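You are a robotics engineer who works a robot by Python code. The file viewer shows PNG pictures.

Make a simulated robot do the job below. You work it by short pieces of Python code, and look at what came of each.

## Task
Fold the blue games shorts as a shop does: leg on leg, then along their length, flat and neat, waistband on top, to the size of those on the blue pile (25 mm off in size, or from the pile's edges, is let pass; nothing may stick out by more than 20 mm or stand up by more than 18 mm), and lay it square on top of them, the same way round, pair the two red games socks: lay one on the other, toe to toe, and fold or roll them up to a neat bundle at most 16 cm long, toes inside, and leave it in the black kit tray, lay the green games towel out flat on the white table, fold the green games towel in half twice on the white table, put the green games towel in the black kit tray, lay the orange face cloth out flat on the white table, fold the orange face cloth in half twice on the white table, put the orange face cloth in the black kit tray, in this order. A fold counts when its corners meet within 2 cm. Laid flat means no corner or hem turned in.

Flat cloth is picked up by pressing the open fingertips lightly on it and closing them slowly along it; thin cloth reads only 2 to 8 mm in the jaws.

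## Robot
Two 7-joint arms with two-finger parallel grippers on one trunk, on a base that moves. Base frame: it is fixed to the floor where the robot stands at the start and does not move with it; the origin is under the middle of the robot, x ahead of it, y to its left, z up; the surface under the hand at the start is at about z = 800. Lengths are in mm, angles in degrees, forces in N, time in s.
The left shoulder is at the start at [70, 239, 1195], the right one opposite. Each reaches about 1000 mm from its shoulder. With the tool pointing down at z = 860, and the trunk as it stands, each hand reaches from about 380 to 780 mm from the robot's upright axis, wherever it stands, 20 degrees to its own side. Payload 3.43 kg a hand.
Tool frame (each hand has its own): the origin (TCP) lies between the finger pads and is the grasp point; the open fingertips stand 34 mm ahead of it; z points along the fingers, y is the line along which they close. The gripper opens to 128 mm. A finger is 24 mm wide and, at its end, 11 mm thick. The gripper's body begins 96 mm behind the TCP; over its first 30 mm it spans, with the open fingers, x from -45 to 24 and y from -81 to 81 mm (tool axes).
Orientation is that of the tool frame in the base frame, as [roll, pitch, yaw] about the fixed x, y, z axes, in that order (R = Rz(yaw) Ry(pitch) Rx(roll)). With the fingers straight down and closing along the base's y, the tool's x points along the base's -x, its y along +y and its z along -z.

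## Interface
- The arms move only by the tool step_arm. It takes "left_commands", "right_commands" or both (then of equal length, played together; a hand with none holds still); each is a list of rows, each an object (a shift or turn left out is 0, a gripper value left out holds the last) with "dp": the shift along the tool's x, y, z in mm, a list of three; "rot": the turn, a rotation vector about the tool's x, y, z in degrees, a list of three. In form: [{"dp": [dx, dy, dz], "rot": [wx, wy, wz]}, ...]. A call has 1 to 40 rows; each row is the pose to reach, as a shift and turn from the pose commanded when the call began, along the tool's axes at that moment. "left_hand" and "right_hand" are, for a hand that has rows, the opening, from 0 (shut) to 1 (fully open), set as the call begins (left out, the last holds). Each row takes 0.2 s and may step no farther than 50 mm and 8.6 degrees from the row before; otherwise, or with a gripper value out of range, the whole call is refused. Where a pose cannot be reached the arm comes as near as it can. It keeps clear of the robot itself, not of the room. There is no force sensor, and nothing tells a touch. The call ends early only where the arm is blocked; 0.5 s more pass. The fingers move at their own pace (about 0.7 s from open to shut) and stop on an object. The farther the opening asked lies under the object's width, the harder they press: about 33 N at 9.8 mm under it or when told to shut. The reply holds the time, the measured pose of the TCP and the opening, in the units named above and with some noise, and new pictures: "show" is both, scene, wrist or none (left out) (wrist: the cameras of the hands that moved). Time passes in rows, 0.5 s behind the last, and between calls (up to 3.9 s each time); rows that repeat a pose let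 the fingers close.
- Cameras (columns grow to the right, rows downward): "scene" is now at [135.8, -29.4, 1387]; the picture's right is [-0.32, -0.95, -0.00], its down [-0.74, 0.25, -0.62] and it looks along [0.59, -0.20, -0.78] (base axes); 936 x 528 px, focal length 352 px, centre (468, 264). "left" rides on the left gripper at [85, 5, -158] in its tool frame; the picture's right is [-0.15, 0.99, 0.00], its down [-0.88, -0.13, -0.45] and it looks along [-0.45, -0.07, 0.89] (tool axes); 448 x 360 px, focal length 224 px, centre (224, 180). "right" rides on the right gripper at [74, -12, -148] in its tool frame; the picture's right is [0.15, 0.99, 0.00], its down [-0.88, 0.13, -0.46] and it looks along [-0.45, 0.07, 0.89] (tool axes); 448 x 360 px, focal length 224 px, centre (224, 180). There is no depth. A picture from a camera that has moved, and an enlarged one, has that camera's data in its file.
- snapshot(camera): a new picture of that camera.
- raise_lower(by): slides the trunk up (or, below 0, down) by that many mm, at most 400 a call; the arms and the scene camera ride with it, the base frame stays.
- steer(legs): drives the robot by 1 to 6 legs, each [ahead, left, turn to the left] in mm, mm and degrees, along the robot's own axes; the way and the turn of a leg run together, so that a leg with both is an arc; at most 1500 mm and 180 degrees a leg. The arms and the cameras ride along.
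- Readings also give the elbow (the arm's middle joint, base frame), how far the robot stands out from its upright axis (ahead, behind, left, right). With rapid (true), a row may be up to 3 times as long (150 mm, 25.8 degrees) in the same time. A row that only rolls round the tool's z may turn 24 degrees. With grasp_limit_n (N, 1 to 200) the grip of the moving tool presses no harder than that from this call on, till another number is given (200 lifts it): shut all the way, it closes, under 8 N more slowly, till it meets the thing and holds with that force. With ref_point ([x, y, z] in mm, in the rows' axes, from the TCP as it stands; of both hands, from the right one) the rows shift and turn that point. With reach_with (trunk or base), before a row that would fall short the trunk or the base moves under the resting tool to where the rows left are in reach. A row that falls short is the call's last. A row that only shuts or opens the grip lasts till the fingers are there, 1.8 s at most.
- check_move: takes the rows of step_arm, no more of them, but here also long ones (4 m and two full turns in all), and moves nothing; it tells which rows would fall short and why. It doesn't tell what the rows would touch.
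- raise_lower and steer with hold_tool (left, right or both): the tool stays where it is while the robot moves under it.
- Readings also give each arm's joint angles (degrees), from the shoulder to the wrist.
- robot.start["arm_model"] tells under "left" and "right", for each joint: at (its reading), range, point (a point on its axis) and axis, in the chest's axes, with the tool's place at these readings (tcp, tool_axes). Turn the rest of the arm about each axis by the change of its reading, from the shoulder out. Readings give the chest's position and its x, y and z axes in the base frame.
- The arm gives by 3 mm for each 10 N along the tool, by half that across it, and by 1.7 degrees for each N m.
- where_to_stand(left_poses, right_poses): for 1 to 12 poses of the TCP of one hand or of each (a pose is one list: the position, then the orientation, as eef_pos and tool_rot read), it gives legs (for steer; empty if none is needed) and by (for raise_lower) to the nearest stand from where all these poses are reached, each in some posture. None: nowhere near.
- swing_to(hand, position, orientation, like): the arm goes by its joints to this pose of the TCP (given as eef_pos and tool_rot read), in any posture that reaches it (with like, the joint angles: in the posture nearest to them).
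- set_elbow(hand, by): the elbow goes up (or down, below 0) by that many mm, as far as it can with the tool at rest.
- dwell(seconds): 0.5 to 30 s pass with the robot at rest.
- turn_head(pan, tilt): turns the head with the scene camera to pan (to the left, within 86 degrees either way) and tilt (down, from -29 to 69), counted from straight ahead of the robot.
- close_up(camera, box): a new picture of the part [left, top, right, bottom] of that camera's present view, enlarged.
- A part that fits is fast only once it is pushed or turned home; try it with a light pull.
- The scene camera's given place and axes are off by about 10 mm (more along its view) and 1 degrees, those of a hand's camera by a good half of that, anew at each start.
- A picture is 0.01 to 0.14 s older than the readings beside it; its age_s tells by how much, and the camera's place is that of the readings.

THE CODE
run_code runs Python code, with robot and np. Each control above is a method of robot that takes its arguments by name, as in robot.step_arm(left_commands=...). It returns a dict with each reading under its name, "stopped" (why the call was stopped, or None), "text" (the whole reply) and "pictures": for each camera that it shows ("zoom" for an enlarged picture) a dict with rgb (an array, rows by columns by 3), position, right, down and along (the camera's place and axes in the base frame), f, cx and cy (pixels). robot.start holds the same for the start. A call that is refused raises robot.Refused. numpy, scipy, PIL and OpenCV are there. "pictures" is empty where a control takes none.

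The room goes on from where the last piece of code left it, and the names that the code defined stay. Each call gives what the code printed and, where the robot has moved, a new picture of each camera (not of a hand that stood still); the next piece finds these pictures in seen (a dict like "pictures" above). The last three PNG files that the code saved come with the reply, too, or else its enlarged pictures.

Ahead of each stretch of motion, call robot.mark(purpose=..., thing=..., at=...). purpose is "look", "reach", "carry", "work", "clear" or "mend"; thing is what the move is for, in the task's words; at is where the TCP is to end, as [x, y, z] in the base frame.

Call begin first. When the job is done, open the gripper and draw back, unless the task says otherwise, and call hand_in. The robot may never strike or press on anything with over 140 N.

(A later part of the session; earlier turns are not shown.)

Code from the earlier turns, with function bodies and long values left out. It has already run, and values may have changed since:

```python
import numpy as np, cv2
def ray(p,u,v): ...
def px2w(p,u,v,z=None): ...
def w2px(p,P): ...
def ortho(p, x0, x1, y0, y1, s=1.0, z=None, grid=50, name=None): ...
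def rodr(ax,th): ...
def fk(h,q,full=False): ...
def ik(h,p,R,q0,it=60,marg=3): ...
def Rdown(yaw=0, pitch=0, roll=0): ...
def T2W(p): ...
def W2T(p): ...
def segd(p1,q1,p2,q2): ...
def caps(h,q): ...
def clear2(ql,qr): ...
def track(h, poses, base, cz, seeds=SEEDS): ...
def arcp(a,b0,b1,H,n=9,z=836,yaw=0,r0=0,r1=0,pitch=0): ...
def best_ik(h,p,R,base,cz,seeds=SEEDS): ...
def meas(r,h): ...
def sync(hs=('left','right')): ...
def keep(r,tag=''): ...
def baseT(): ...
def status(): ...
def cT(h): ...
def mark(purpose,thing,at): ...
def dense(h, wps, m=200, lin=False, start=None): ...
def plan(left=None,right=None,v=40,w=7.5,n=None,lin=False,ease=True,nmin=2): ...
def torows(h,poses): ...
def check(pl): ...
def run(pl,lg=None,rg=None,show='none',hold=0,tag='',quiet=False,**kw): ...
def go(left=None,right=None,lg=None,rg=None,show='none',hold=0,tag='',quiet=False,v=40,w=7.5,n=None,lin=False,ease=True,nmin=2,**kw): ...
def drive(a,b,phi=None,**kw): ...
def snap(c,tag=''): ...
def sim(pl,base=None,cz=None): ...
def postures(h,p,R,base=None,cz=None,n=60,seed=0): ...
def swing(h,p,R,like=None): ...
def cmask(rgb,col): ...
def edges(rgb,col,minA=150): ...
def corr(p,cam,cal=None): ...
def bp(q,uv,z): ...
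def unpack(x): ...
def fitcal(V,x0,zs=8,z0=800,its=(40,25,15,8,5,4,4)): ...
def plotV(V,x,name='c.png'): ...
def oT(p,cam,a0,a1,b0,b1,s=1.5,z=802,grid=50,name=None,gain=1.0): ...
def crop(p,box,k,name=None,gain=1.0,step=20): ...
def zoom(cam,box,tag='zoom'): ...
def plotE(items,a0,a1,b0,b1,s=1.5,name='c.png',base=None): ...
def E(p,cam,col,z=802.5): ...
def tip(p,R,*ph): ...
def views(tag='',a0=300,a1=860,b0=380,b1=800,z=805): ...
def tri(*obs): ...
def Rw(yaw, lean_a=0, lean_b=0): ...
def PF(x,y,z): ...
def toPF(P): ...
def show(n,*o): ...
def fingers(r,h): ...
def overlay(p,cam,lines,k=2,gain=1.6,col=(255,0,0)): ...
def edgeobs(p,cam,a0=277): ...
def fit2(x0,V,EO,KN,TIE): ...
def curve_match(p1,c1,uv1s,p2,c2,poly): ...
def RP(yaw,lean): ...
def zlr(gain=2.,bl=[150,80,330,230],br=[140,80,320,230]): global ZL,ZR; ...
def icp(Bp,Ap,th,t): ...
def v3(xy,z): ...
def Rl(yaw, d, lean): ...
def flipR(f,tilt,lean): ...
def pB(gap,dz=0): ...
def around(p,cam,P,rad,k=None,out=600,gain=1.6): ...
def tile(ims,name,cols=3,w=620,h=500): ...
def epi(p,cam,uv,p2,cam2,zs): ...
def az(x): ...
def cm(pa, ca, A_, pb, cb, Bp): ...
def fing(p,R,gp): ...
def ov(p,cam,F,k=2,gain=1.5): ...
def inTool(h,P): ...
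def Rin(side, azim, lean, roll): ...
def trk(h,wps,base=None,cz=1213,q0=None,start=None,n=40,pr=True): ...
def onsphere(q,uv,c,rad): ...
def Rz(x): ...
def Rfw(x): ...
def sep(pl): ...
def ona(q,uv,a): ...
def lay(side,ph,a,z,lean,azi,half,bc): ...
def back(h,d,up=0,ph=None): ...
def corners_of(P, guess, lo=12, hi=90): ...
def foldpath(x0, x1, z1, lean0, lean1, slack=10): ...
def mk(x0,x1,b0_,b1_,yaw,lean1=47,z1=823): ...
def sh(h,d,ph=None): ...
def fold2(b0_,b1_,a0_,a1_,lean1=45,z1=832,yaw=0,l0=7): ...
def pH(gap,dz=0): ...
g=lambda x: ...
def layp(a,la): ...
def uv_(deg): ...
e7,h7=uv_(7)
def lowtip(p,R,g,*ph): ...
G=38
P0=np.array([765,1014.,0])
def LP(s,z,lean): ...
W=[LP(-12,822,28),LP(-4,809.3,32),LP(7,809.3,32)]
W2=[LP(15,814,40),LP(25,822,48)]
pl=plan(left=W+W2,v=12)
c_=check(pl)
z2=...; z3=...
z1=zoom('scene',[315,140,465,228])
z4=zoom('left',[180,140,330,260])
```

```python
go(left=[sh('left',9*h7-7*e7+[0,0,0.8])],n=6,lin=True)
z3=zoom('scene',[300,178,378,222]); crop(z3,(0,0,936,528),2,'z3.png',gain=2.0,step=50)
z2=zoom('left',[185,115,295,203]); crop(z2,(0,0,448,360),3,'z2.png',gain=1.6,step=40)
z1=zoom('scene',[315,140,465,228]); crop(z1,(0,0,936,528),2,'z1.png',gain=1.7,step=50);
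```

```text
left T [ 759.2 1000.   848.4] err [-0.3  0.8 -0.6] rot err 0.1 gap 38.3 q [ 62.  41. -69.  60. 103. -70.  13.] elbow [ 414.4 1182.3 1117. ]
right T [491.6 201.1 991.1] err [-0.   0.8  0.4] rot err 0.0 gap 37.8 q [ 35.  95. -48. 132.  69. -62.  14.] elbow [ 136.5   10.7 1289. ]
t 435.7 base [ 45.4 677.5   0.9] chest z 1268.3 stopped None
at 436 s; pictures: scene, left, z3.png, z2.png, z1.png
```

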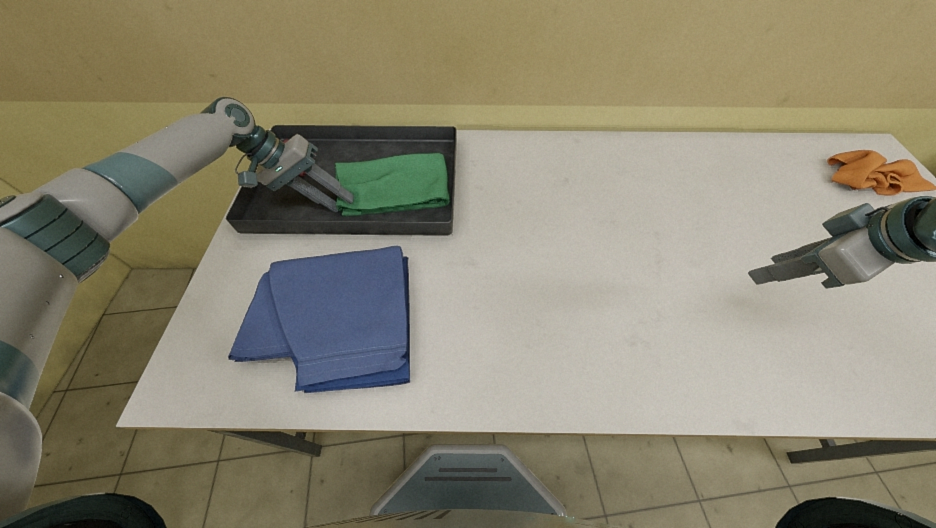

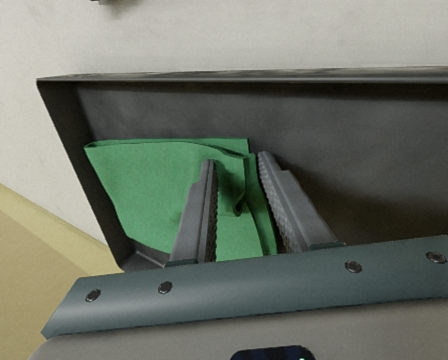

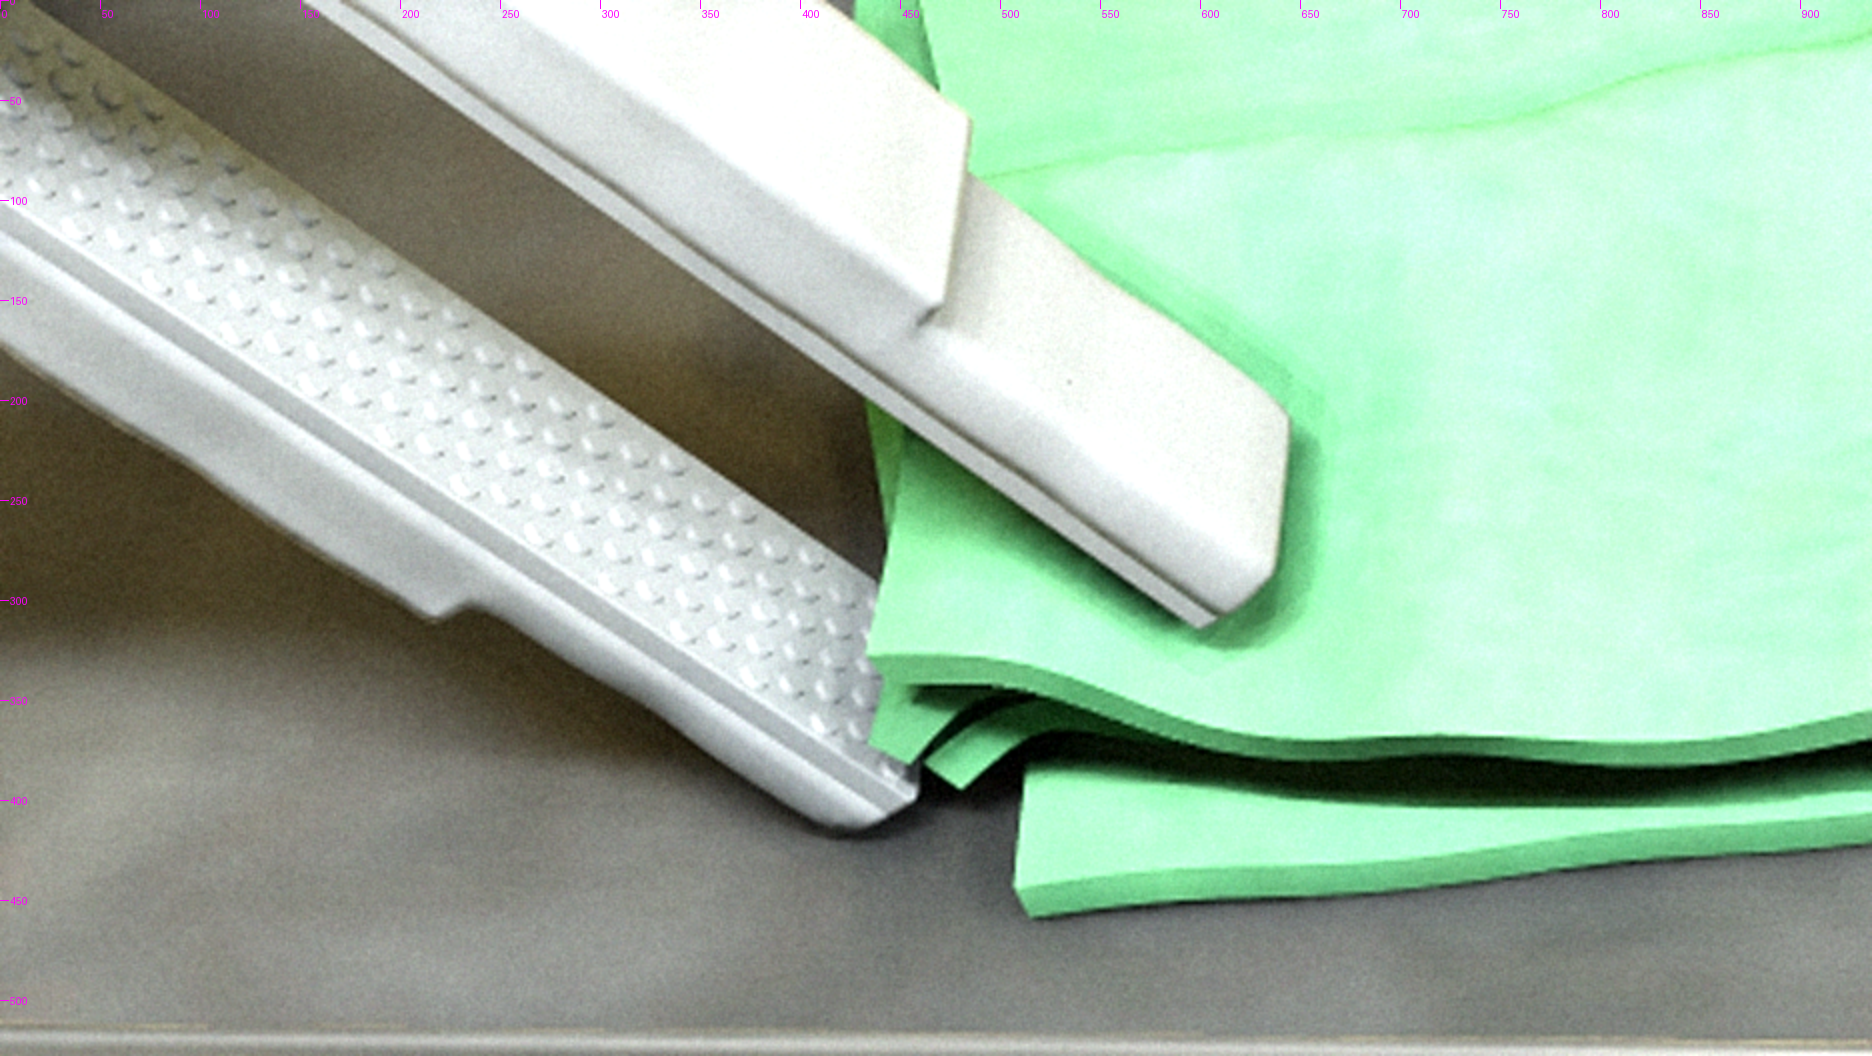

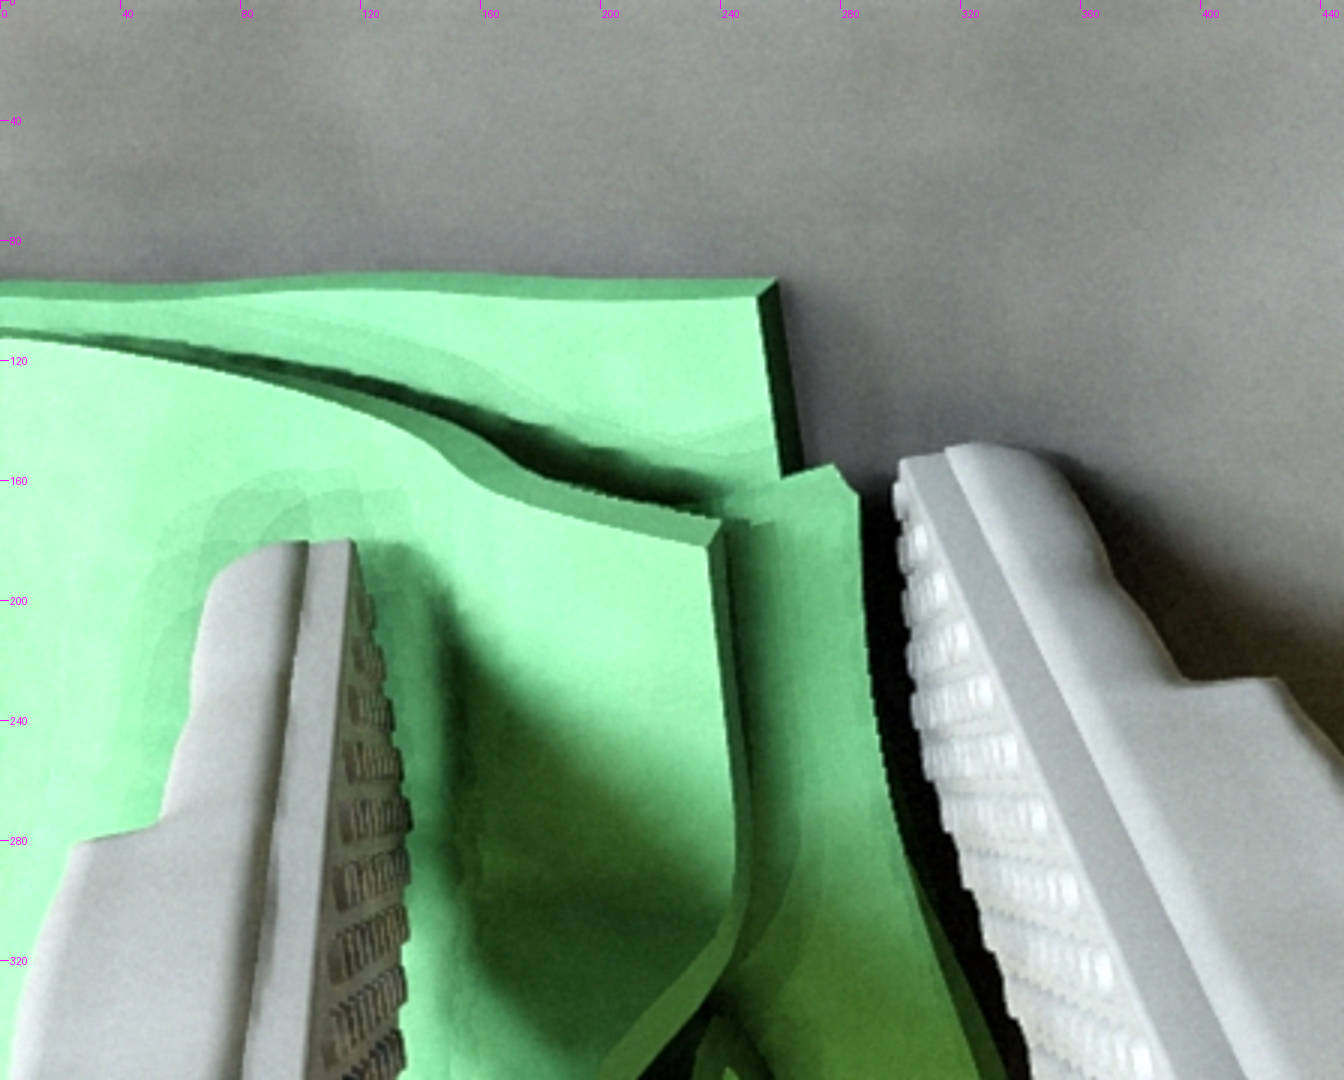

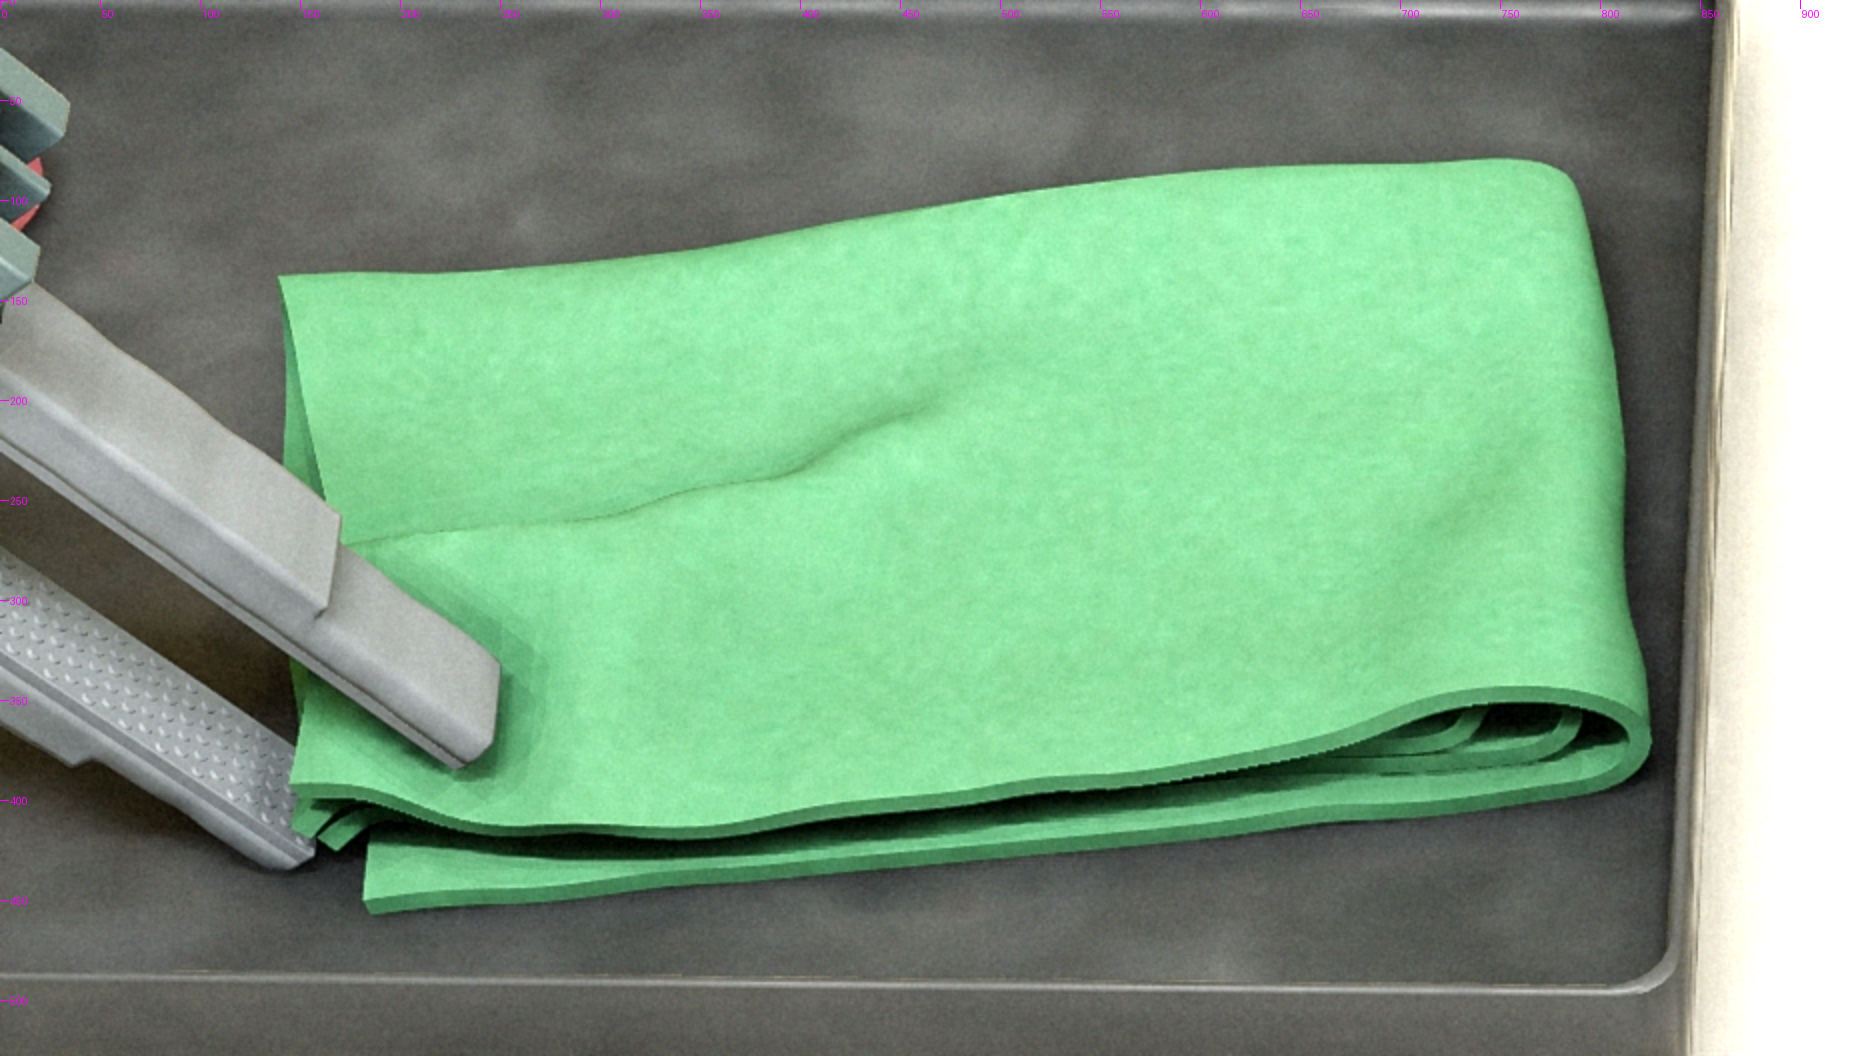

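```python
p,R=cT('left')
go(left=[(p-3*R[:,1]+[0,0,2],R,0.2),(p-15*R[:,1]+[0,0,2],R,1.0)],n=9,lin=True,ease=False,lg=0,grasp_limit_n=7)
z3=zoom('scene',[310,178,388,222]); crop(z3,(0,0,936,528),2,'z3.png',gain=2.0,step=50)
z2=zoom('left',[185,115,295,203]); crop(z2,(0,0,448,360),3,'z2.png',gain=1.6,step=40);
```

```text
left T [760.  987.  858.9] err [-0.7  0.5 -0. ] rot err 0.2 gap 12.7 q [ 62.  41. -69.  62. 102. -70.  16.] elbow [ 415.7 1181.7 1119. ]
right T [491.6 201.1 991. ] err [-0.   0.8  0.3] rot err 0.0 gap 37.8 q [ 35.  95. -48. 132.  69. -62.  14.] elbow [ 136.5   10.7 1289. ]
t 437.9 base [ 45.4 677.5   0.9] chest z 1268.3 stopped None
at 438 s; pictures: scene, left, z3.png, z2.png
```

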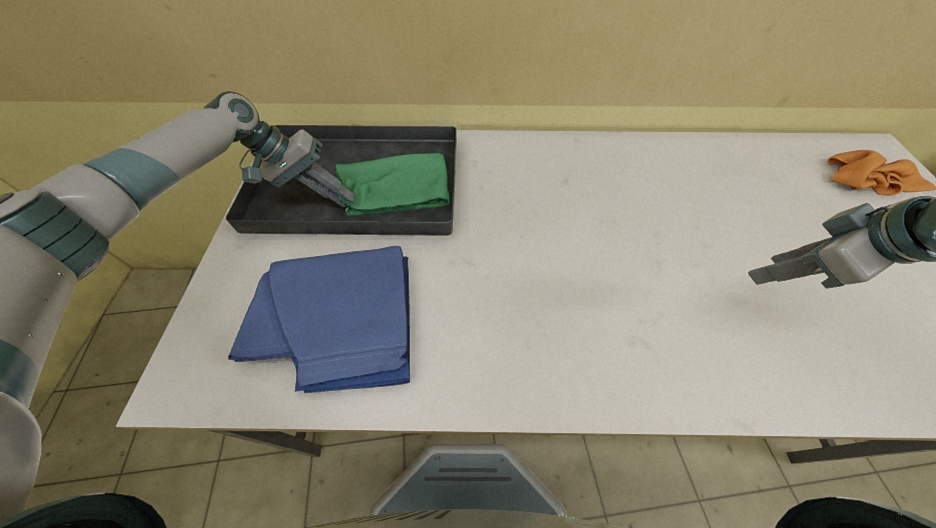

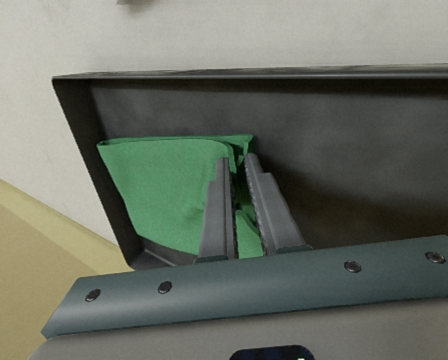

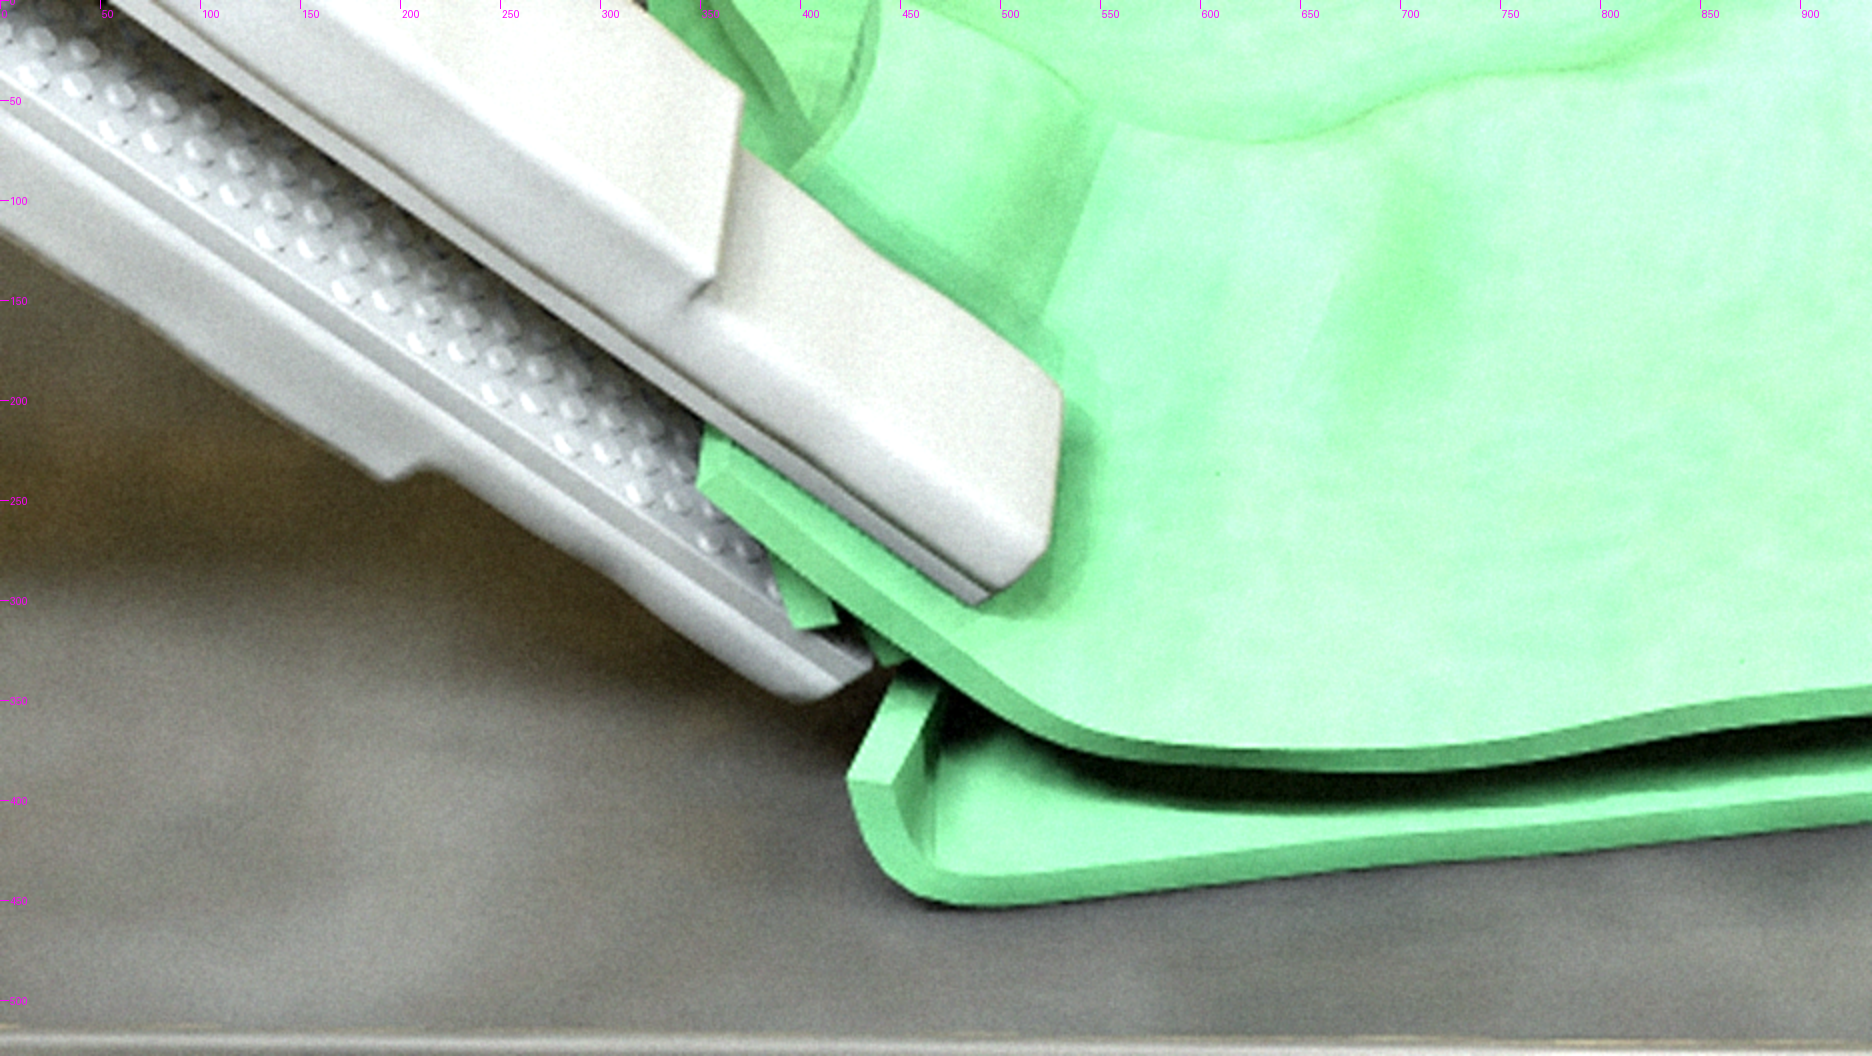

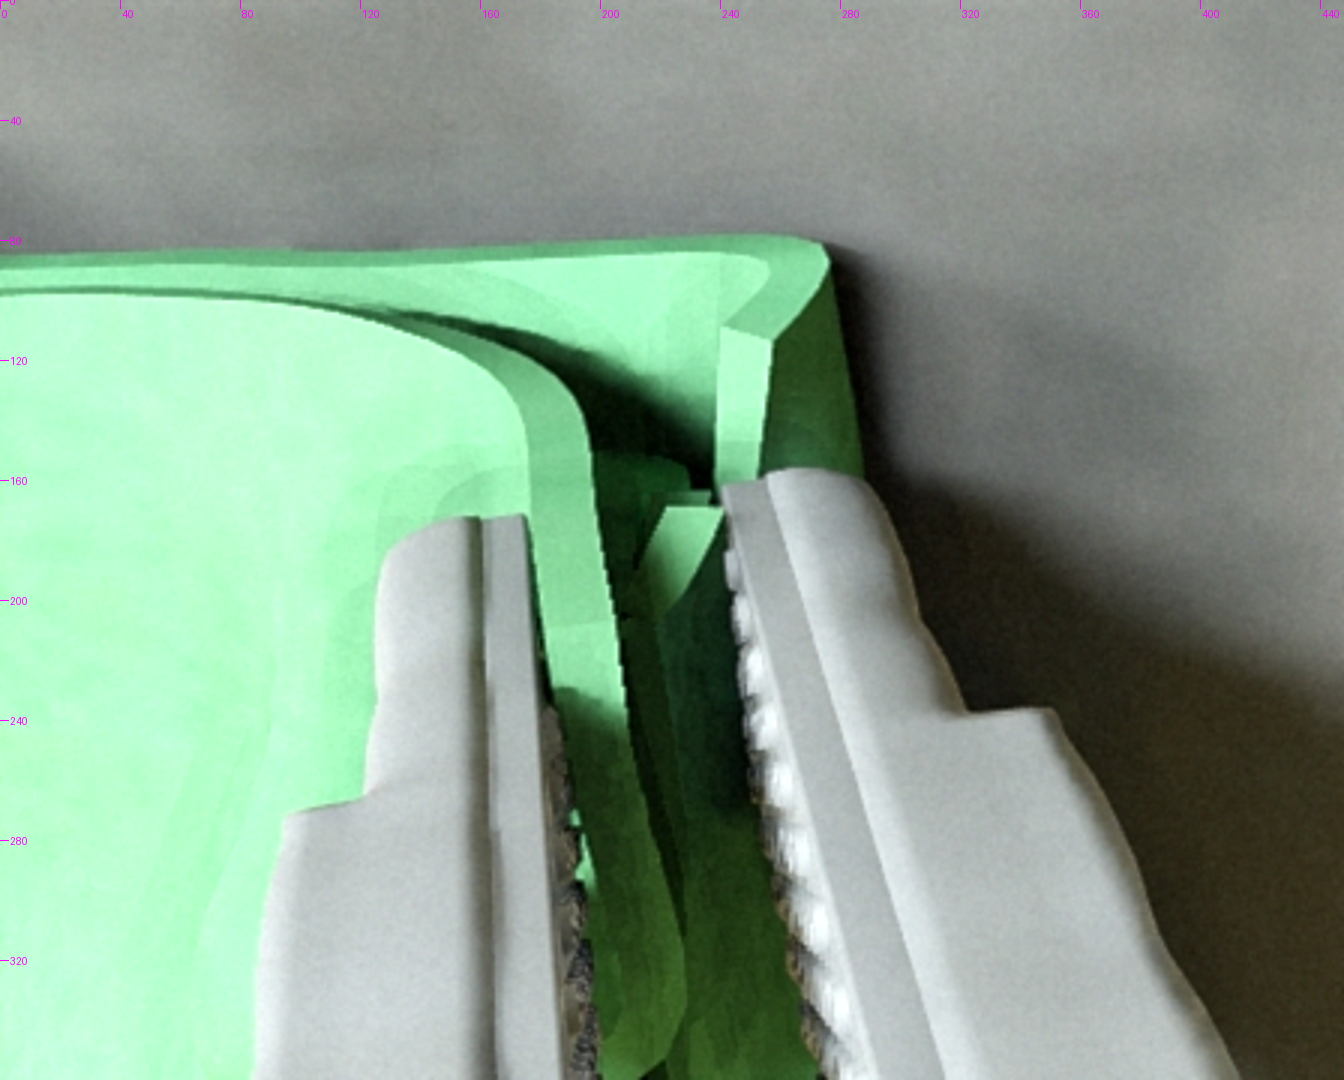

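```python
p,R=cT('left'); t0=p+34*R[:,2]; print(t0)
go(left=[tip(t0+[0,3,14],R),tip(t0+[-3,0,40],R),tip(t0+[-14,-6,48],R)],n=9,lg=0,grasp_limit_n=10)
z3=zoom('scene',[305,168,395,222]); crop(z3,(0,0,936,528),2,'z3.png',gain=2.0,step=50)
z2=zoom('left',[175,105,305,209]); crop(z2,(0,0,448,360),3,'z2.png',gain=1.6,step=40)
z1=zoom('scene',[315,140,465,228]); crop(z1,(0,0,936,528),2,'z1.png',gain=1.7,step=50);
```

```text
[762.9 968.6 830.1]
left T [746.2 981.2 906.4] err [-0.6  0.8 -0.5] rot err 0.3 gap 11.6 q [ 64.  45. -68.  71. 102. -72.  23.] elbow [ 405.  1203.2 1138. ]
right T [491.6 201.2 991.1] err [-0.1  0.9  0.4] rot err 0.0 gap 37.8 q [ 35.  95. -48. 132.  69. -62.  14.] elbow [ 136.5   10.7 1289. ]
t 440.2 base [ 45.4 677.5   0.9] chest z 1268.3 stopped None
at 440 s; pictures: scene, left, z3.png, z2.png, z1.png
```

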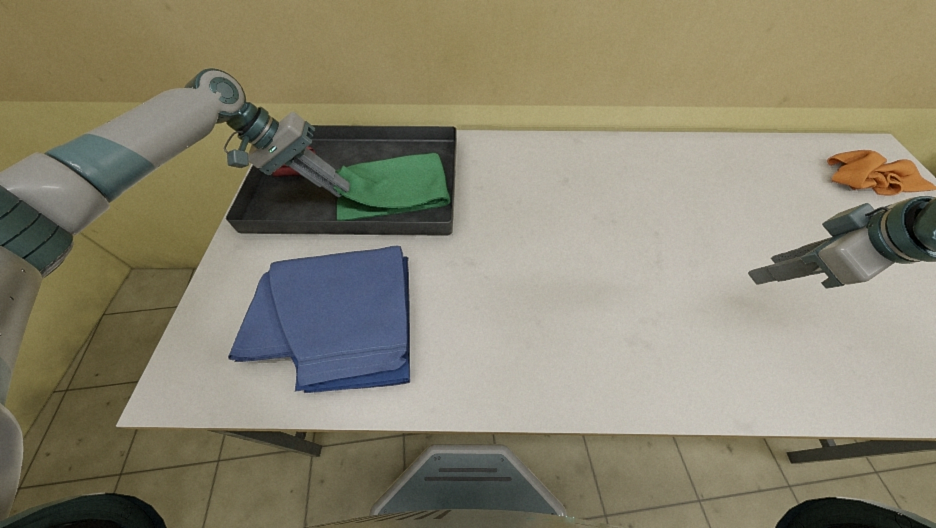

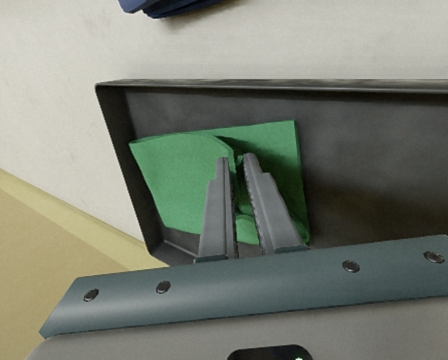

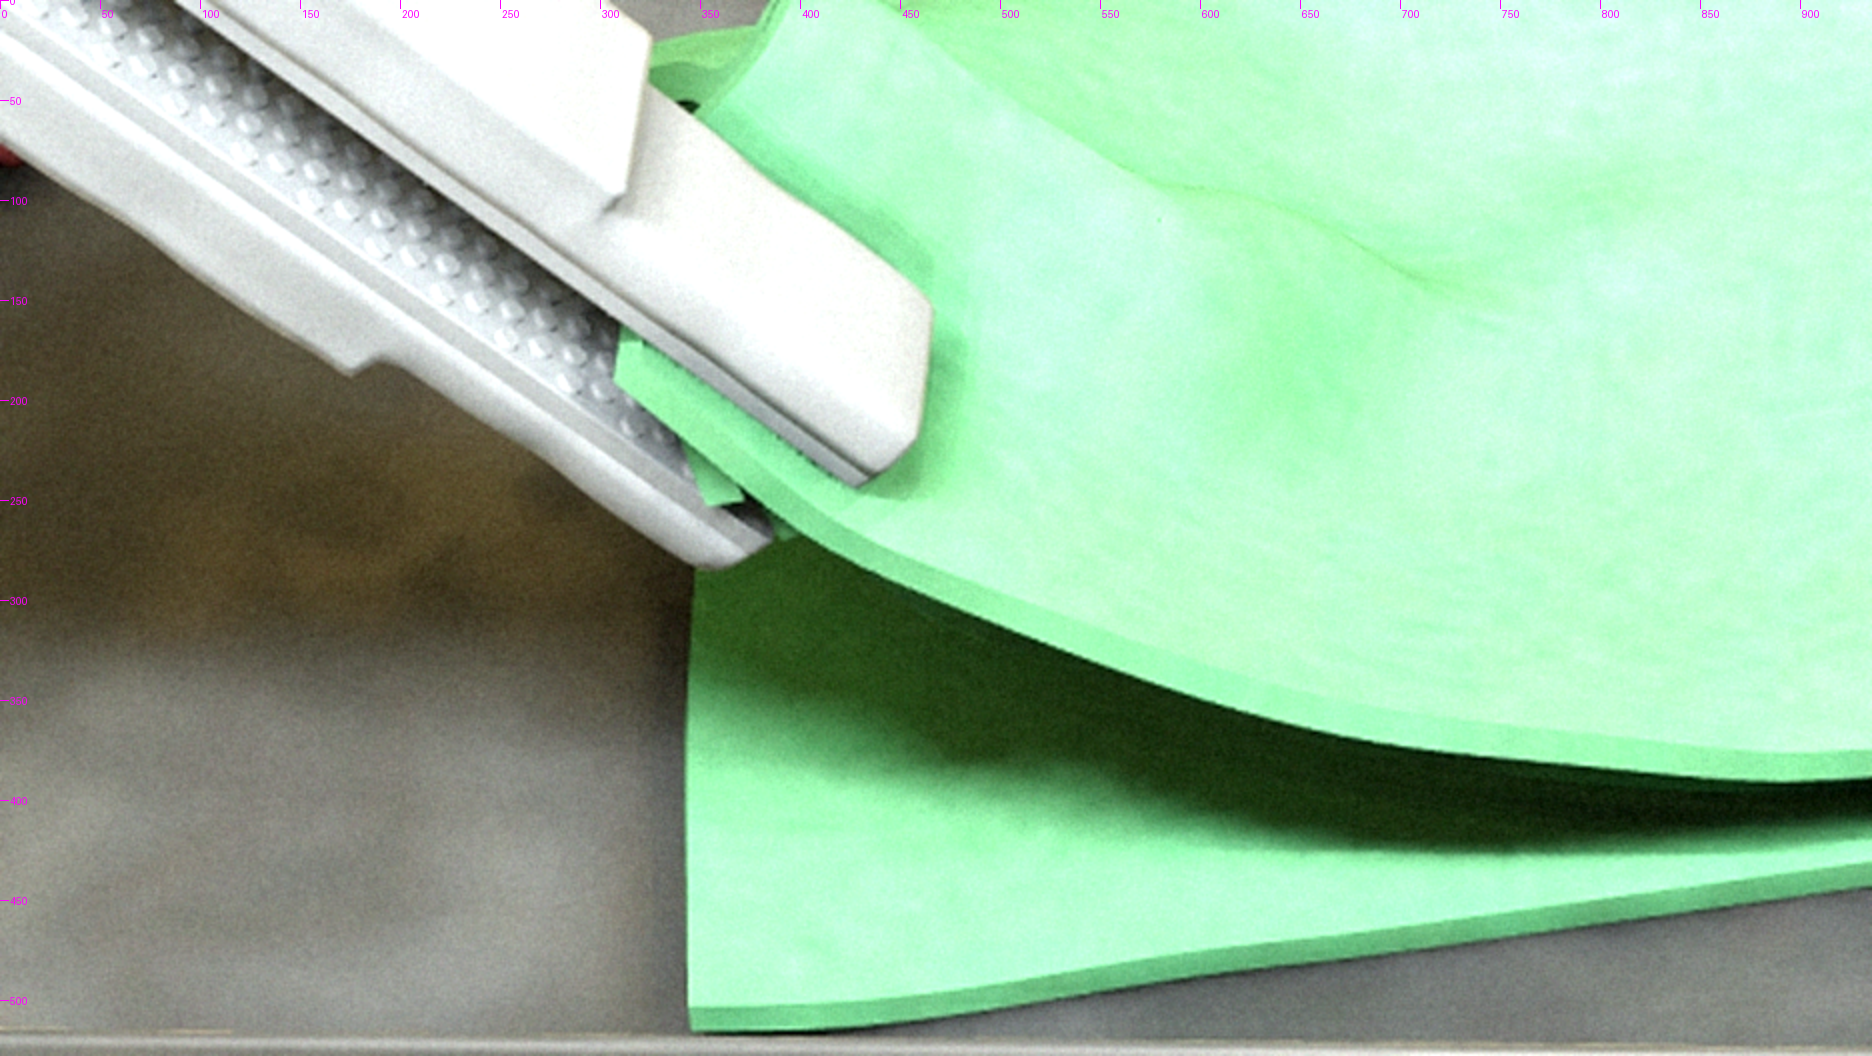

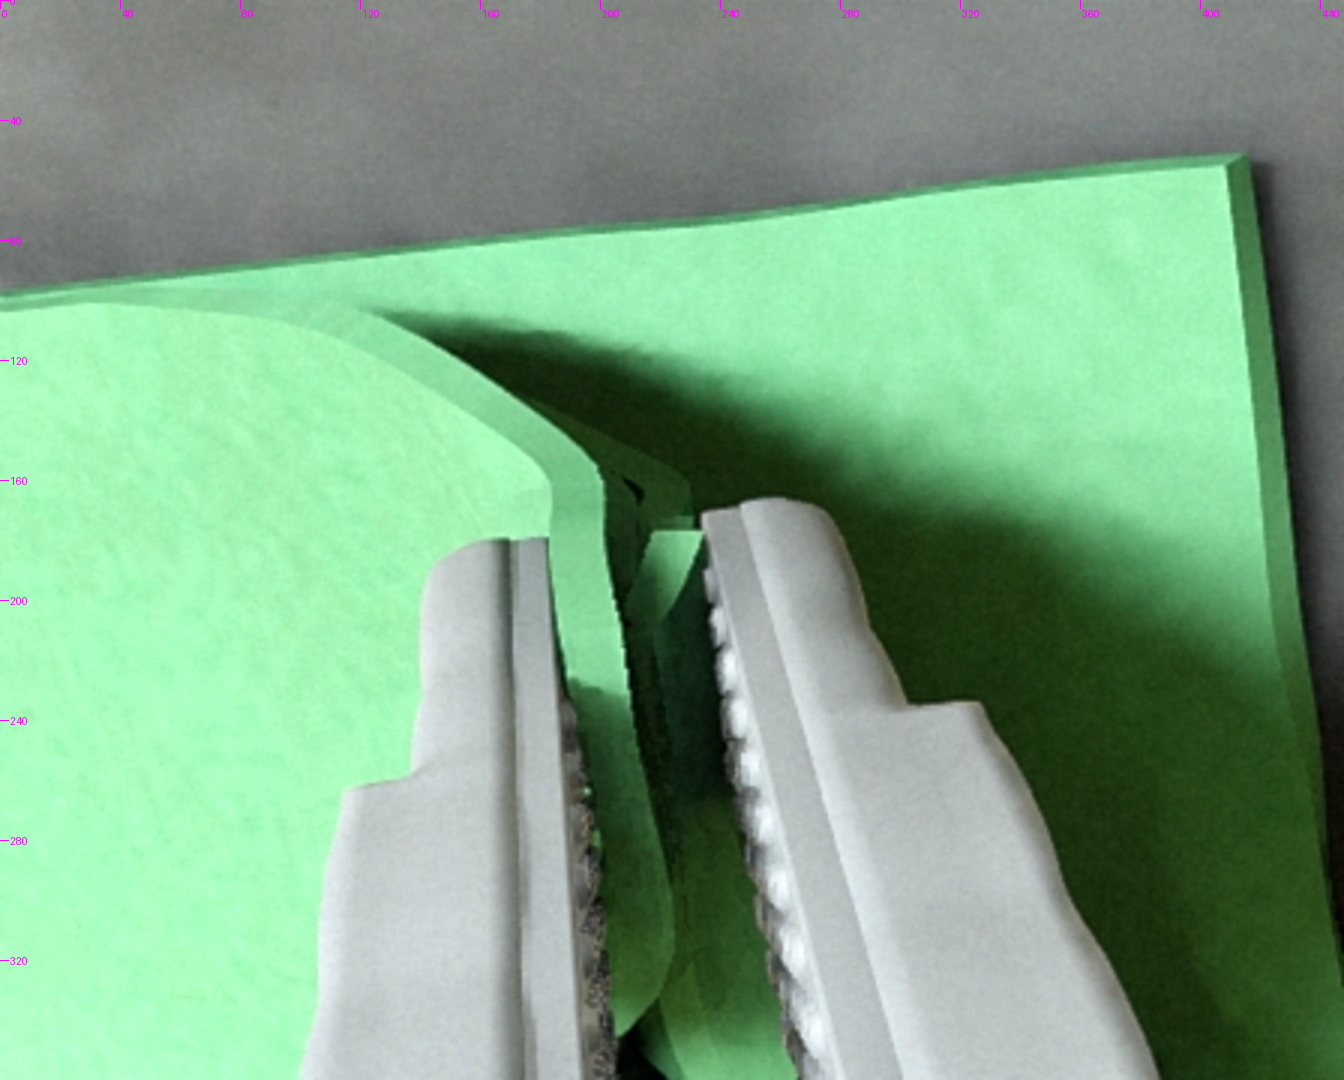

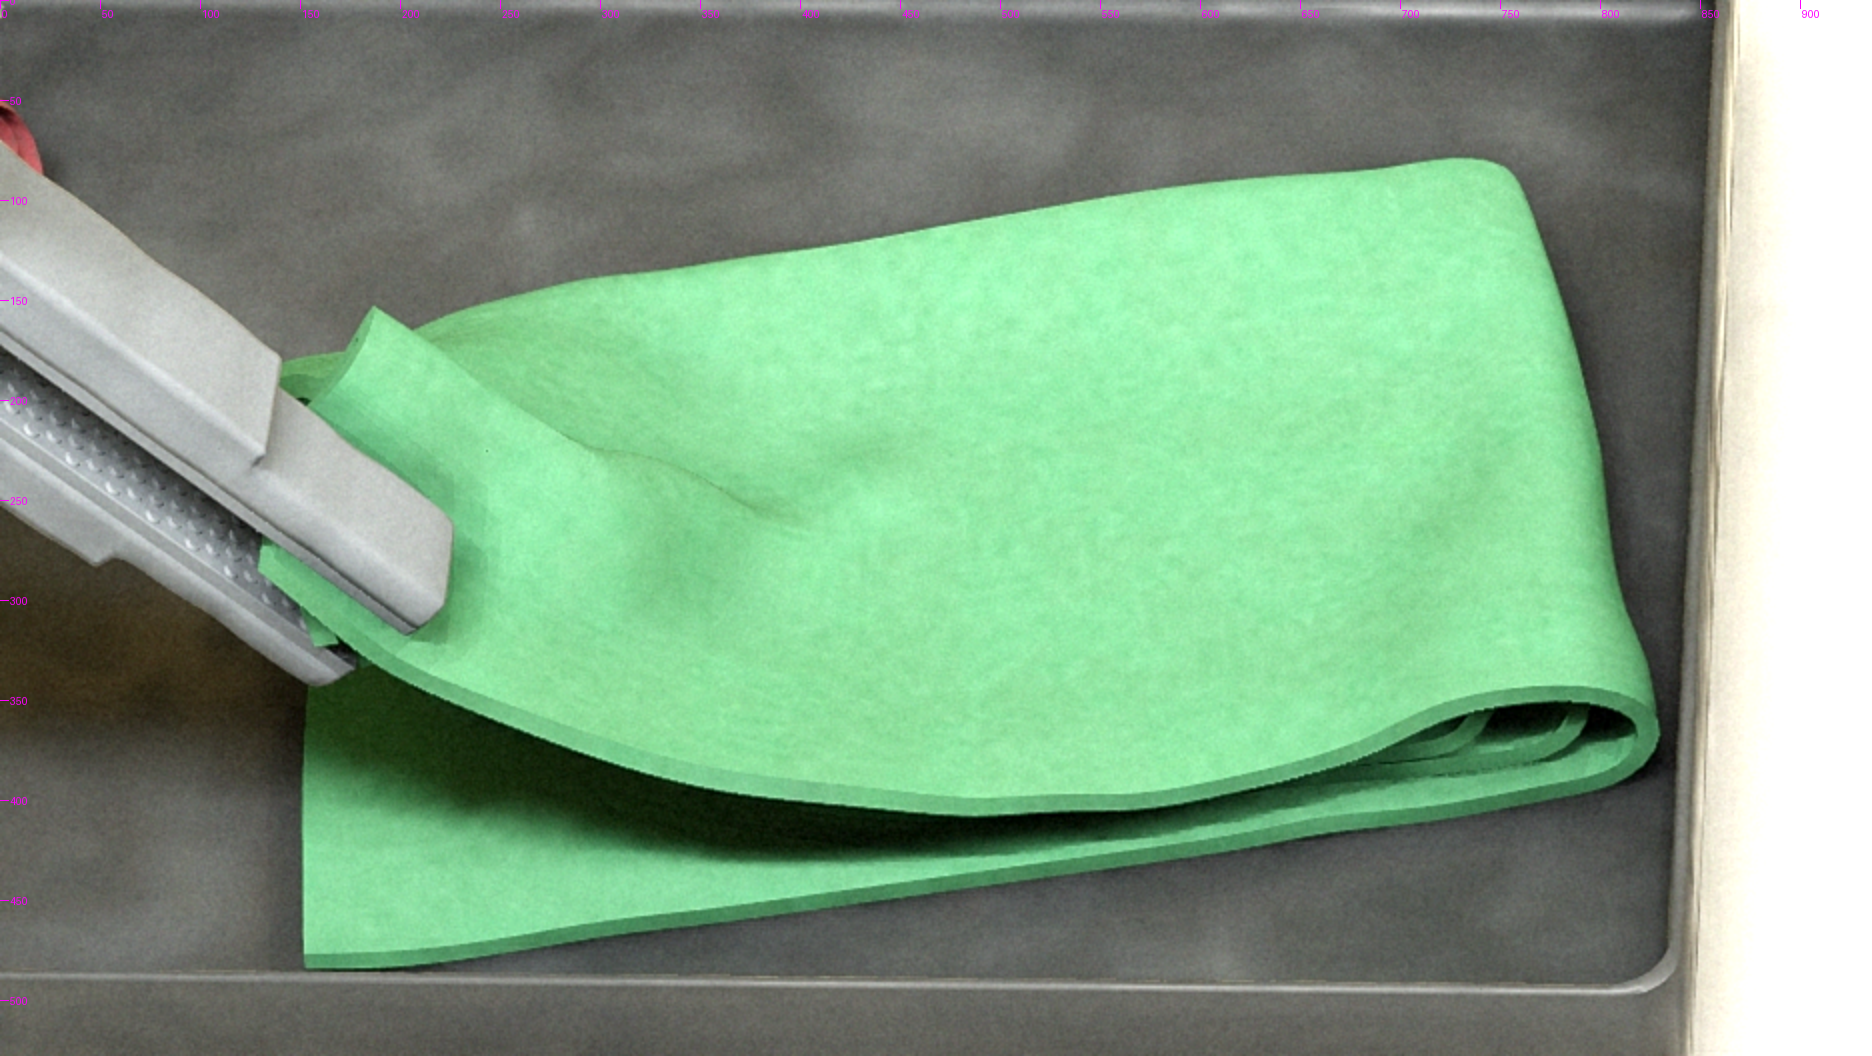

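```python
for nm,u1,u2 in [('bottom up',(344.5,503),(409,55)),('top tip',(307,192),(204,228))]:
    X,e=tri((z3,'scene',u1),(z2,'left',u2)); print(nm,X.round(1),round(e,1))
z4=zoom('left',[200,160,340,272]); crop(z4,(0,0,448,360),3,'z2.png',gain=2.0,step=40)
zl=snap('left')
print('bottom end edge',bp(corr(zl,'left'),np.array([[297,160],[304,200],[309,240]],float),807).round(0))
print(cT('left')[0]+34*cT('left')[1][:,2])
```

```text
bottom up [719.8 992.8 813.8] 0.3
top tip [734.7 976.  903.3] 1.8
bottom end edge [[ 764.  999.  807.]
 [ 814. 1013.  807.]
 [ 872. 1026.  807.]]
[748.9 962.6 878.1]
at 440 s; pictures: z2.png
```

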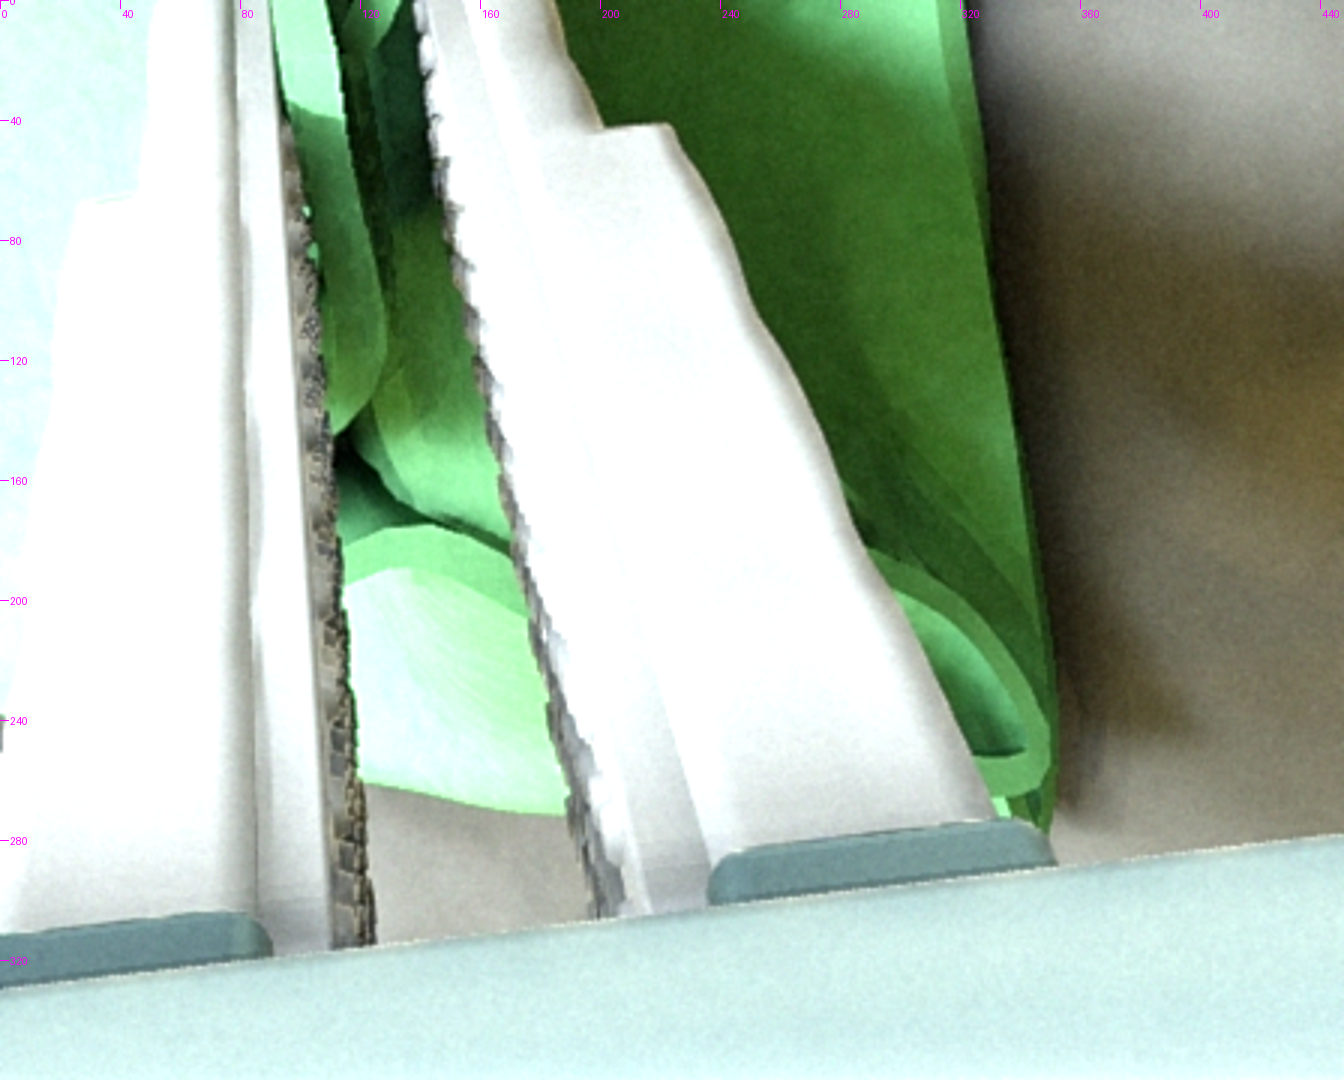

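```python
e12,h12=uv_(12); R=Rl(12,h12[:2],36)
go(left=[tip((742,962,852),Rl(10,h12[:2],34)),tip((736,962,830),R)],n=7,lg=0)
z3=zoom('scene',[305,175,395,229]); crop(z3,(0,0,936,528),2,'z3.png',gain=2.0,step=50)
z2=zoom('left',[175,105,305,209]); crop(z2,(0,0,448,360),3,'z2.png',gain=1.6,step=40)
z1=zoom('scene',[315,140,465,228]); crop(z1,(0,0,936,528),2,'z1.png',gain=1.7,step=50);
```

```text
left T [731.2 982.3 857.5] err [-0.6  0.8 -0. ] rot err 0.2 gap 10.8 q [ 58.  47. -68.  72. 103. -63.  23.] elbow [ 380.4 1214.2 1112. ]
right T [491.6 201.3 991.1] err [-0.1  0.9  0.4] rot err 0.0 gap 37.8 q [ 35.  94. -48. 132.  69. -62.  14.] elbow [ 136.5   10.7 1289. ]
t 442.2 base [ 45.4 677.5   0.9] chest z 1268.7 stopped None
at 442 s; pictures: scene, left, z3.png, z2.png, z1.png
```

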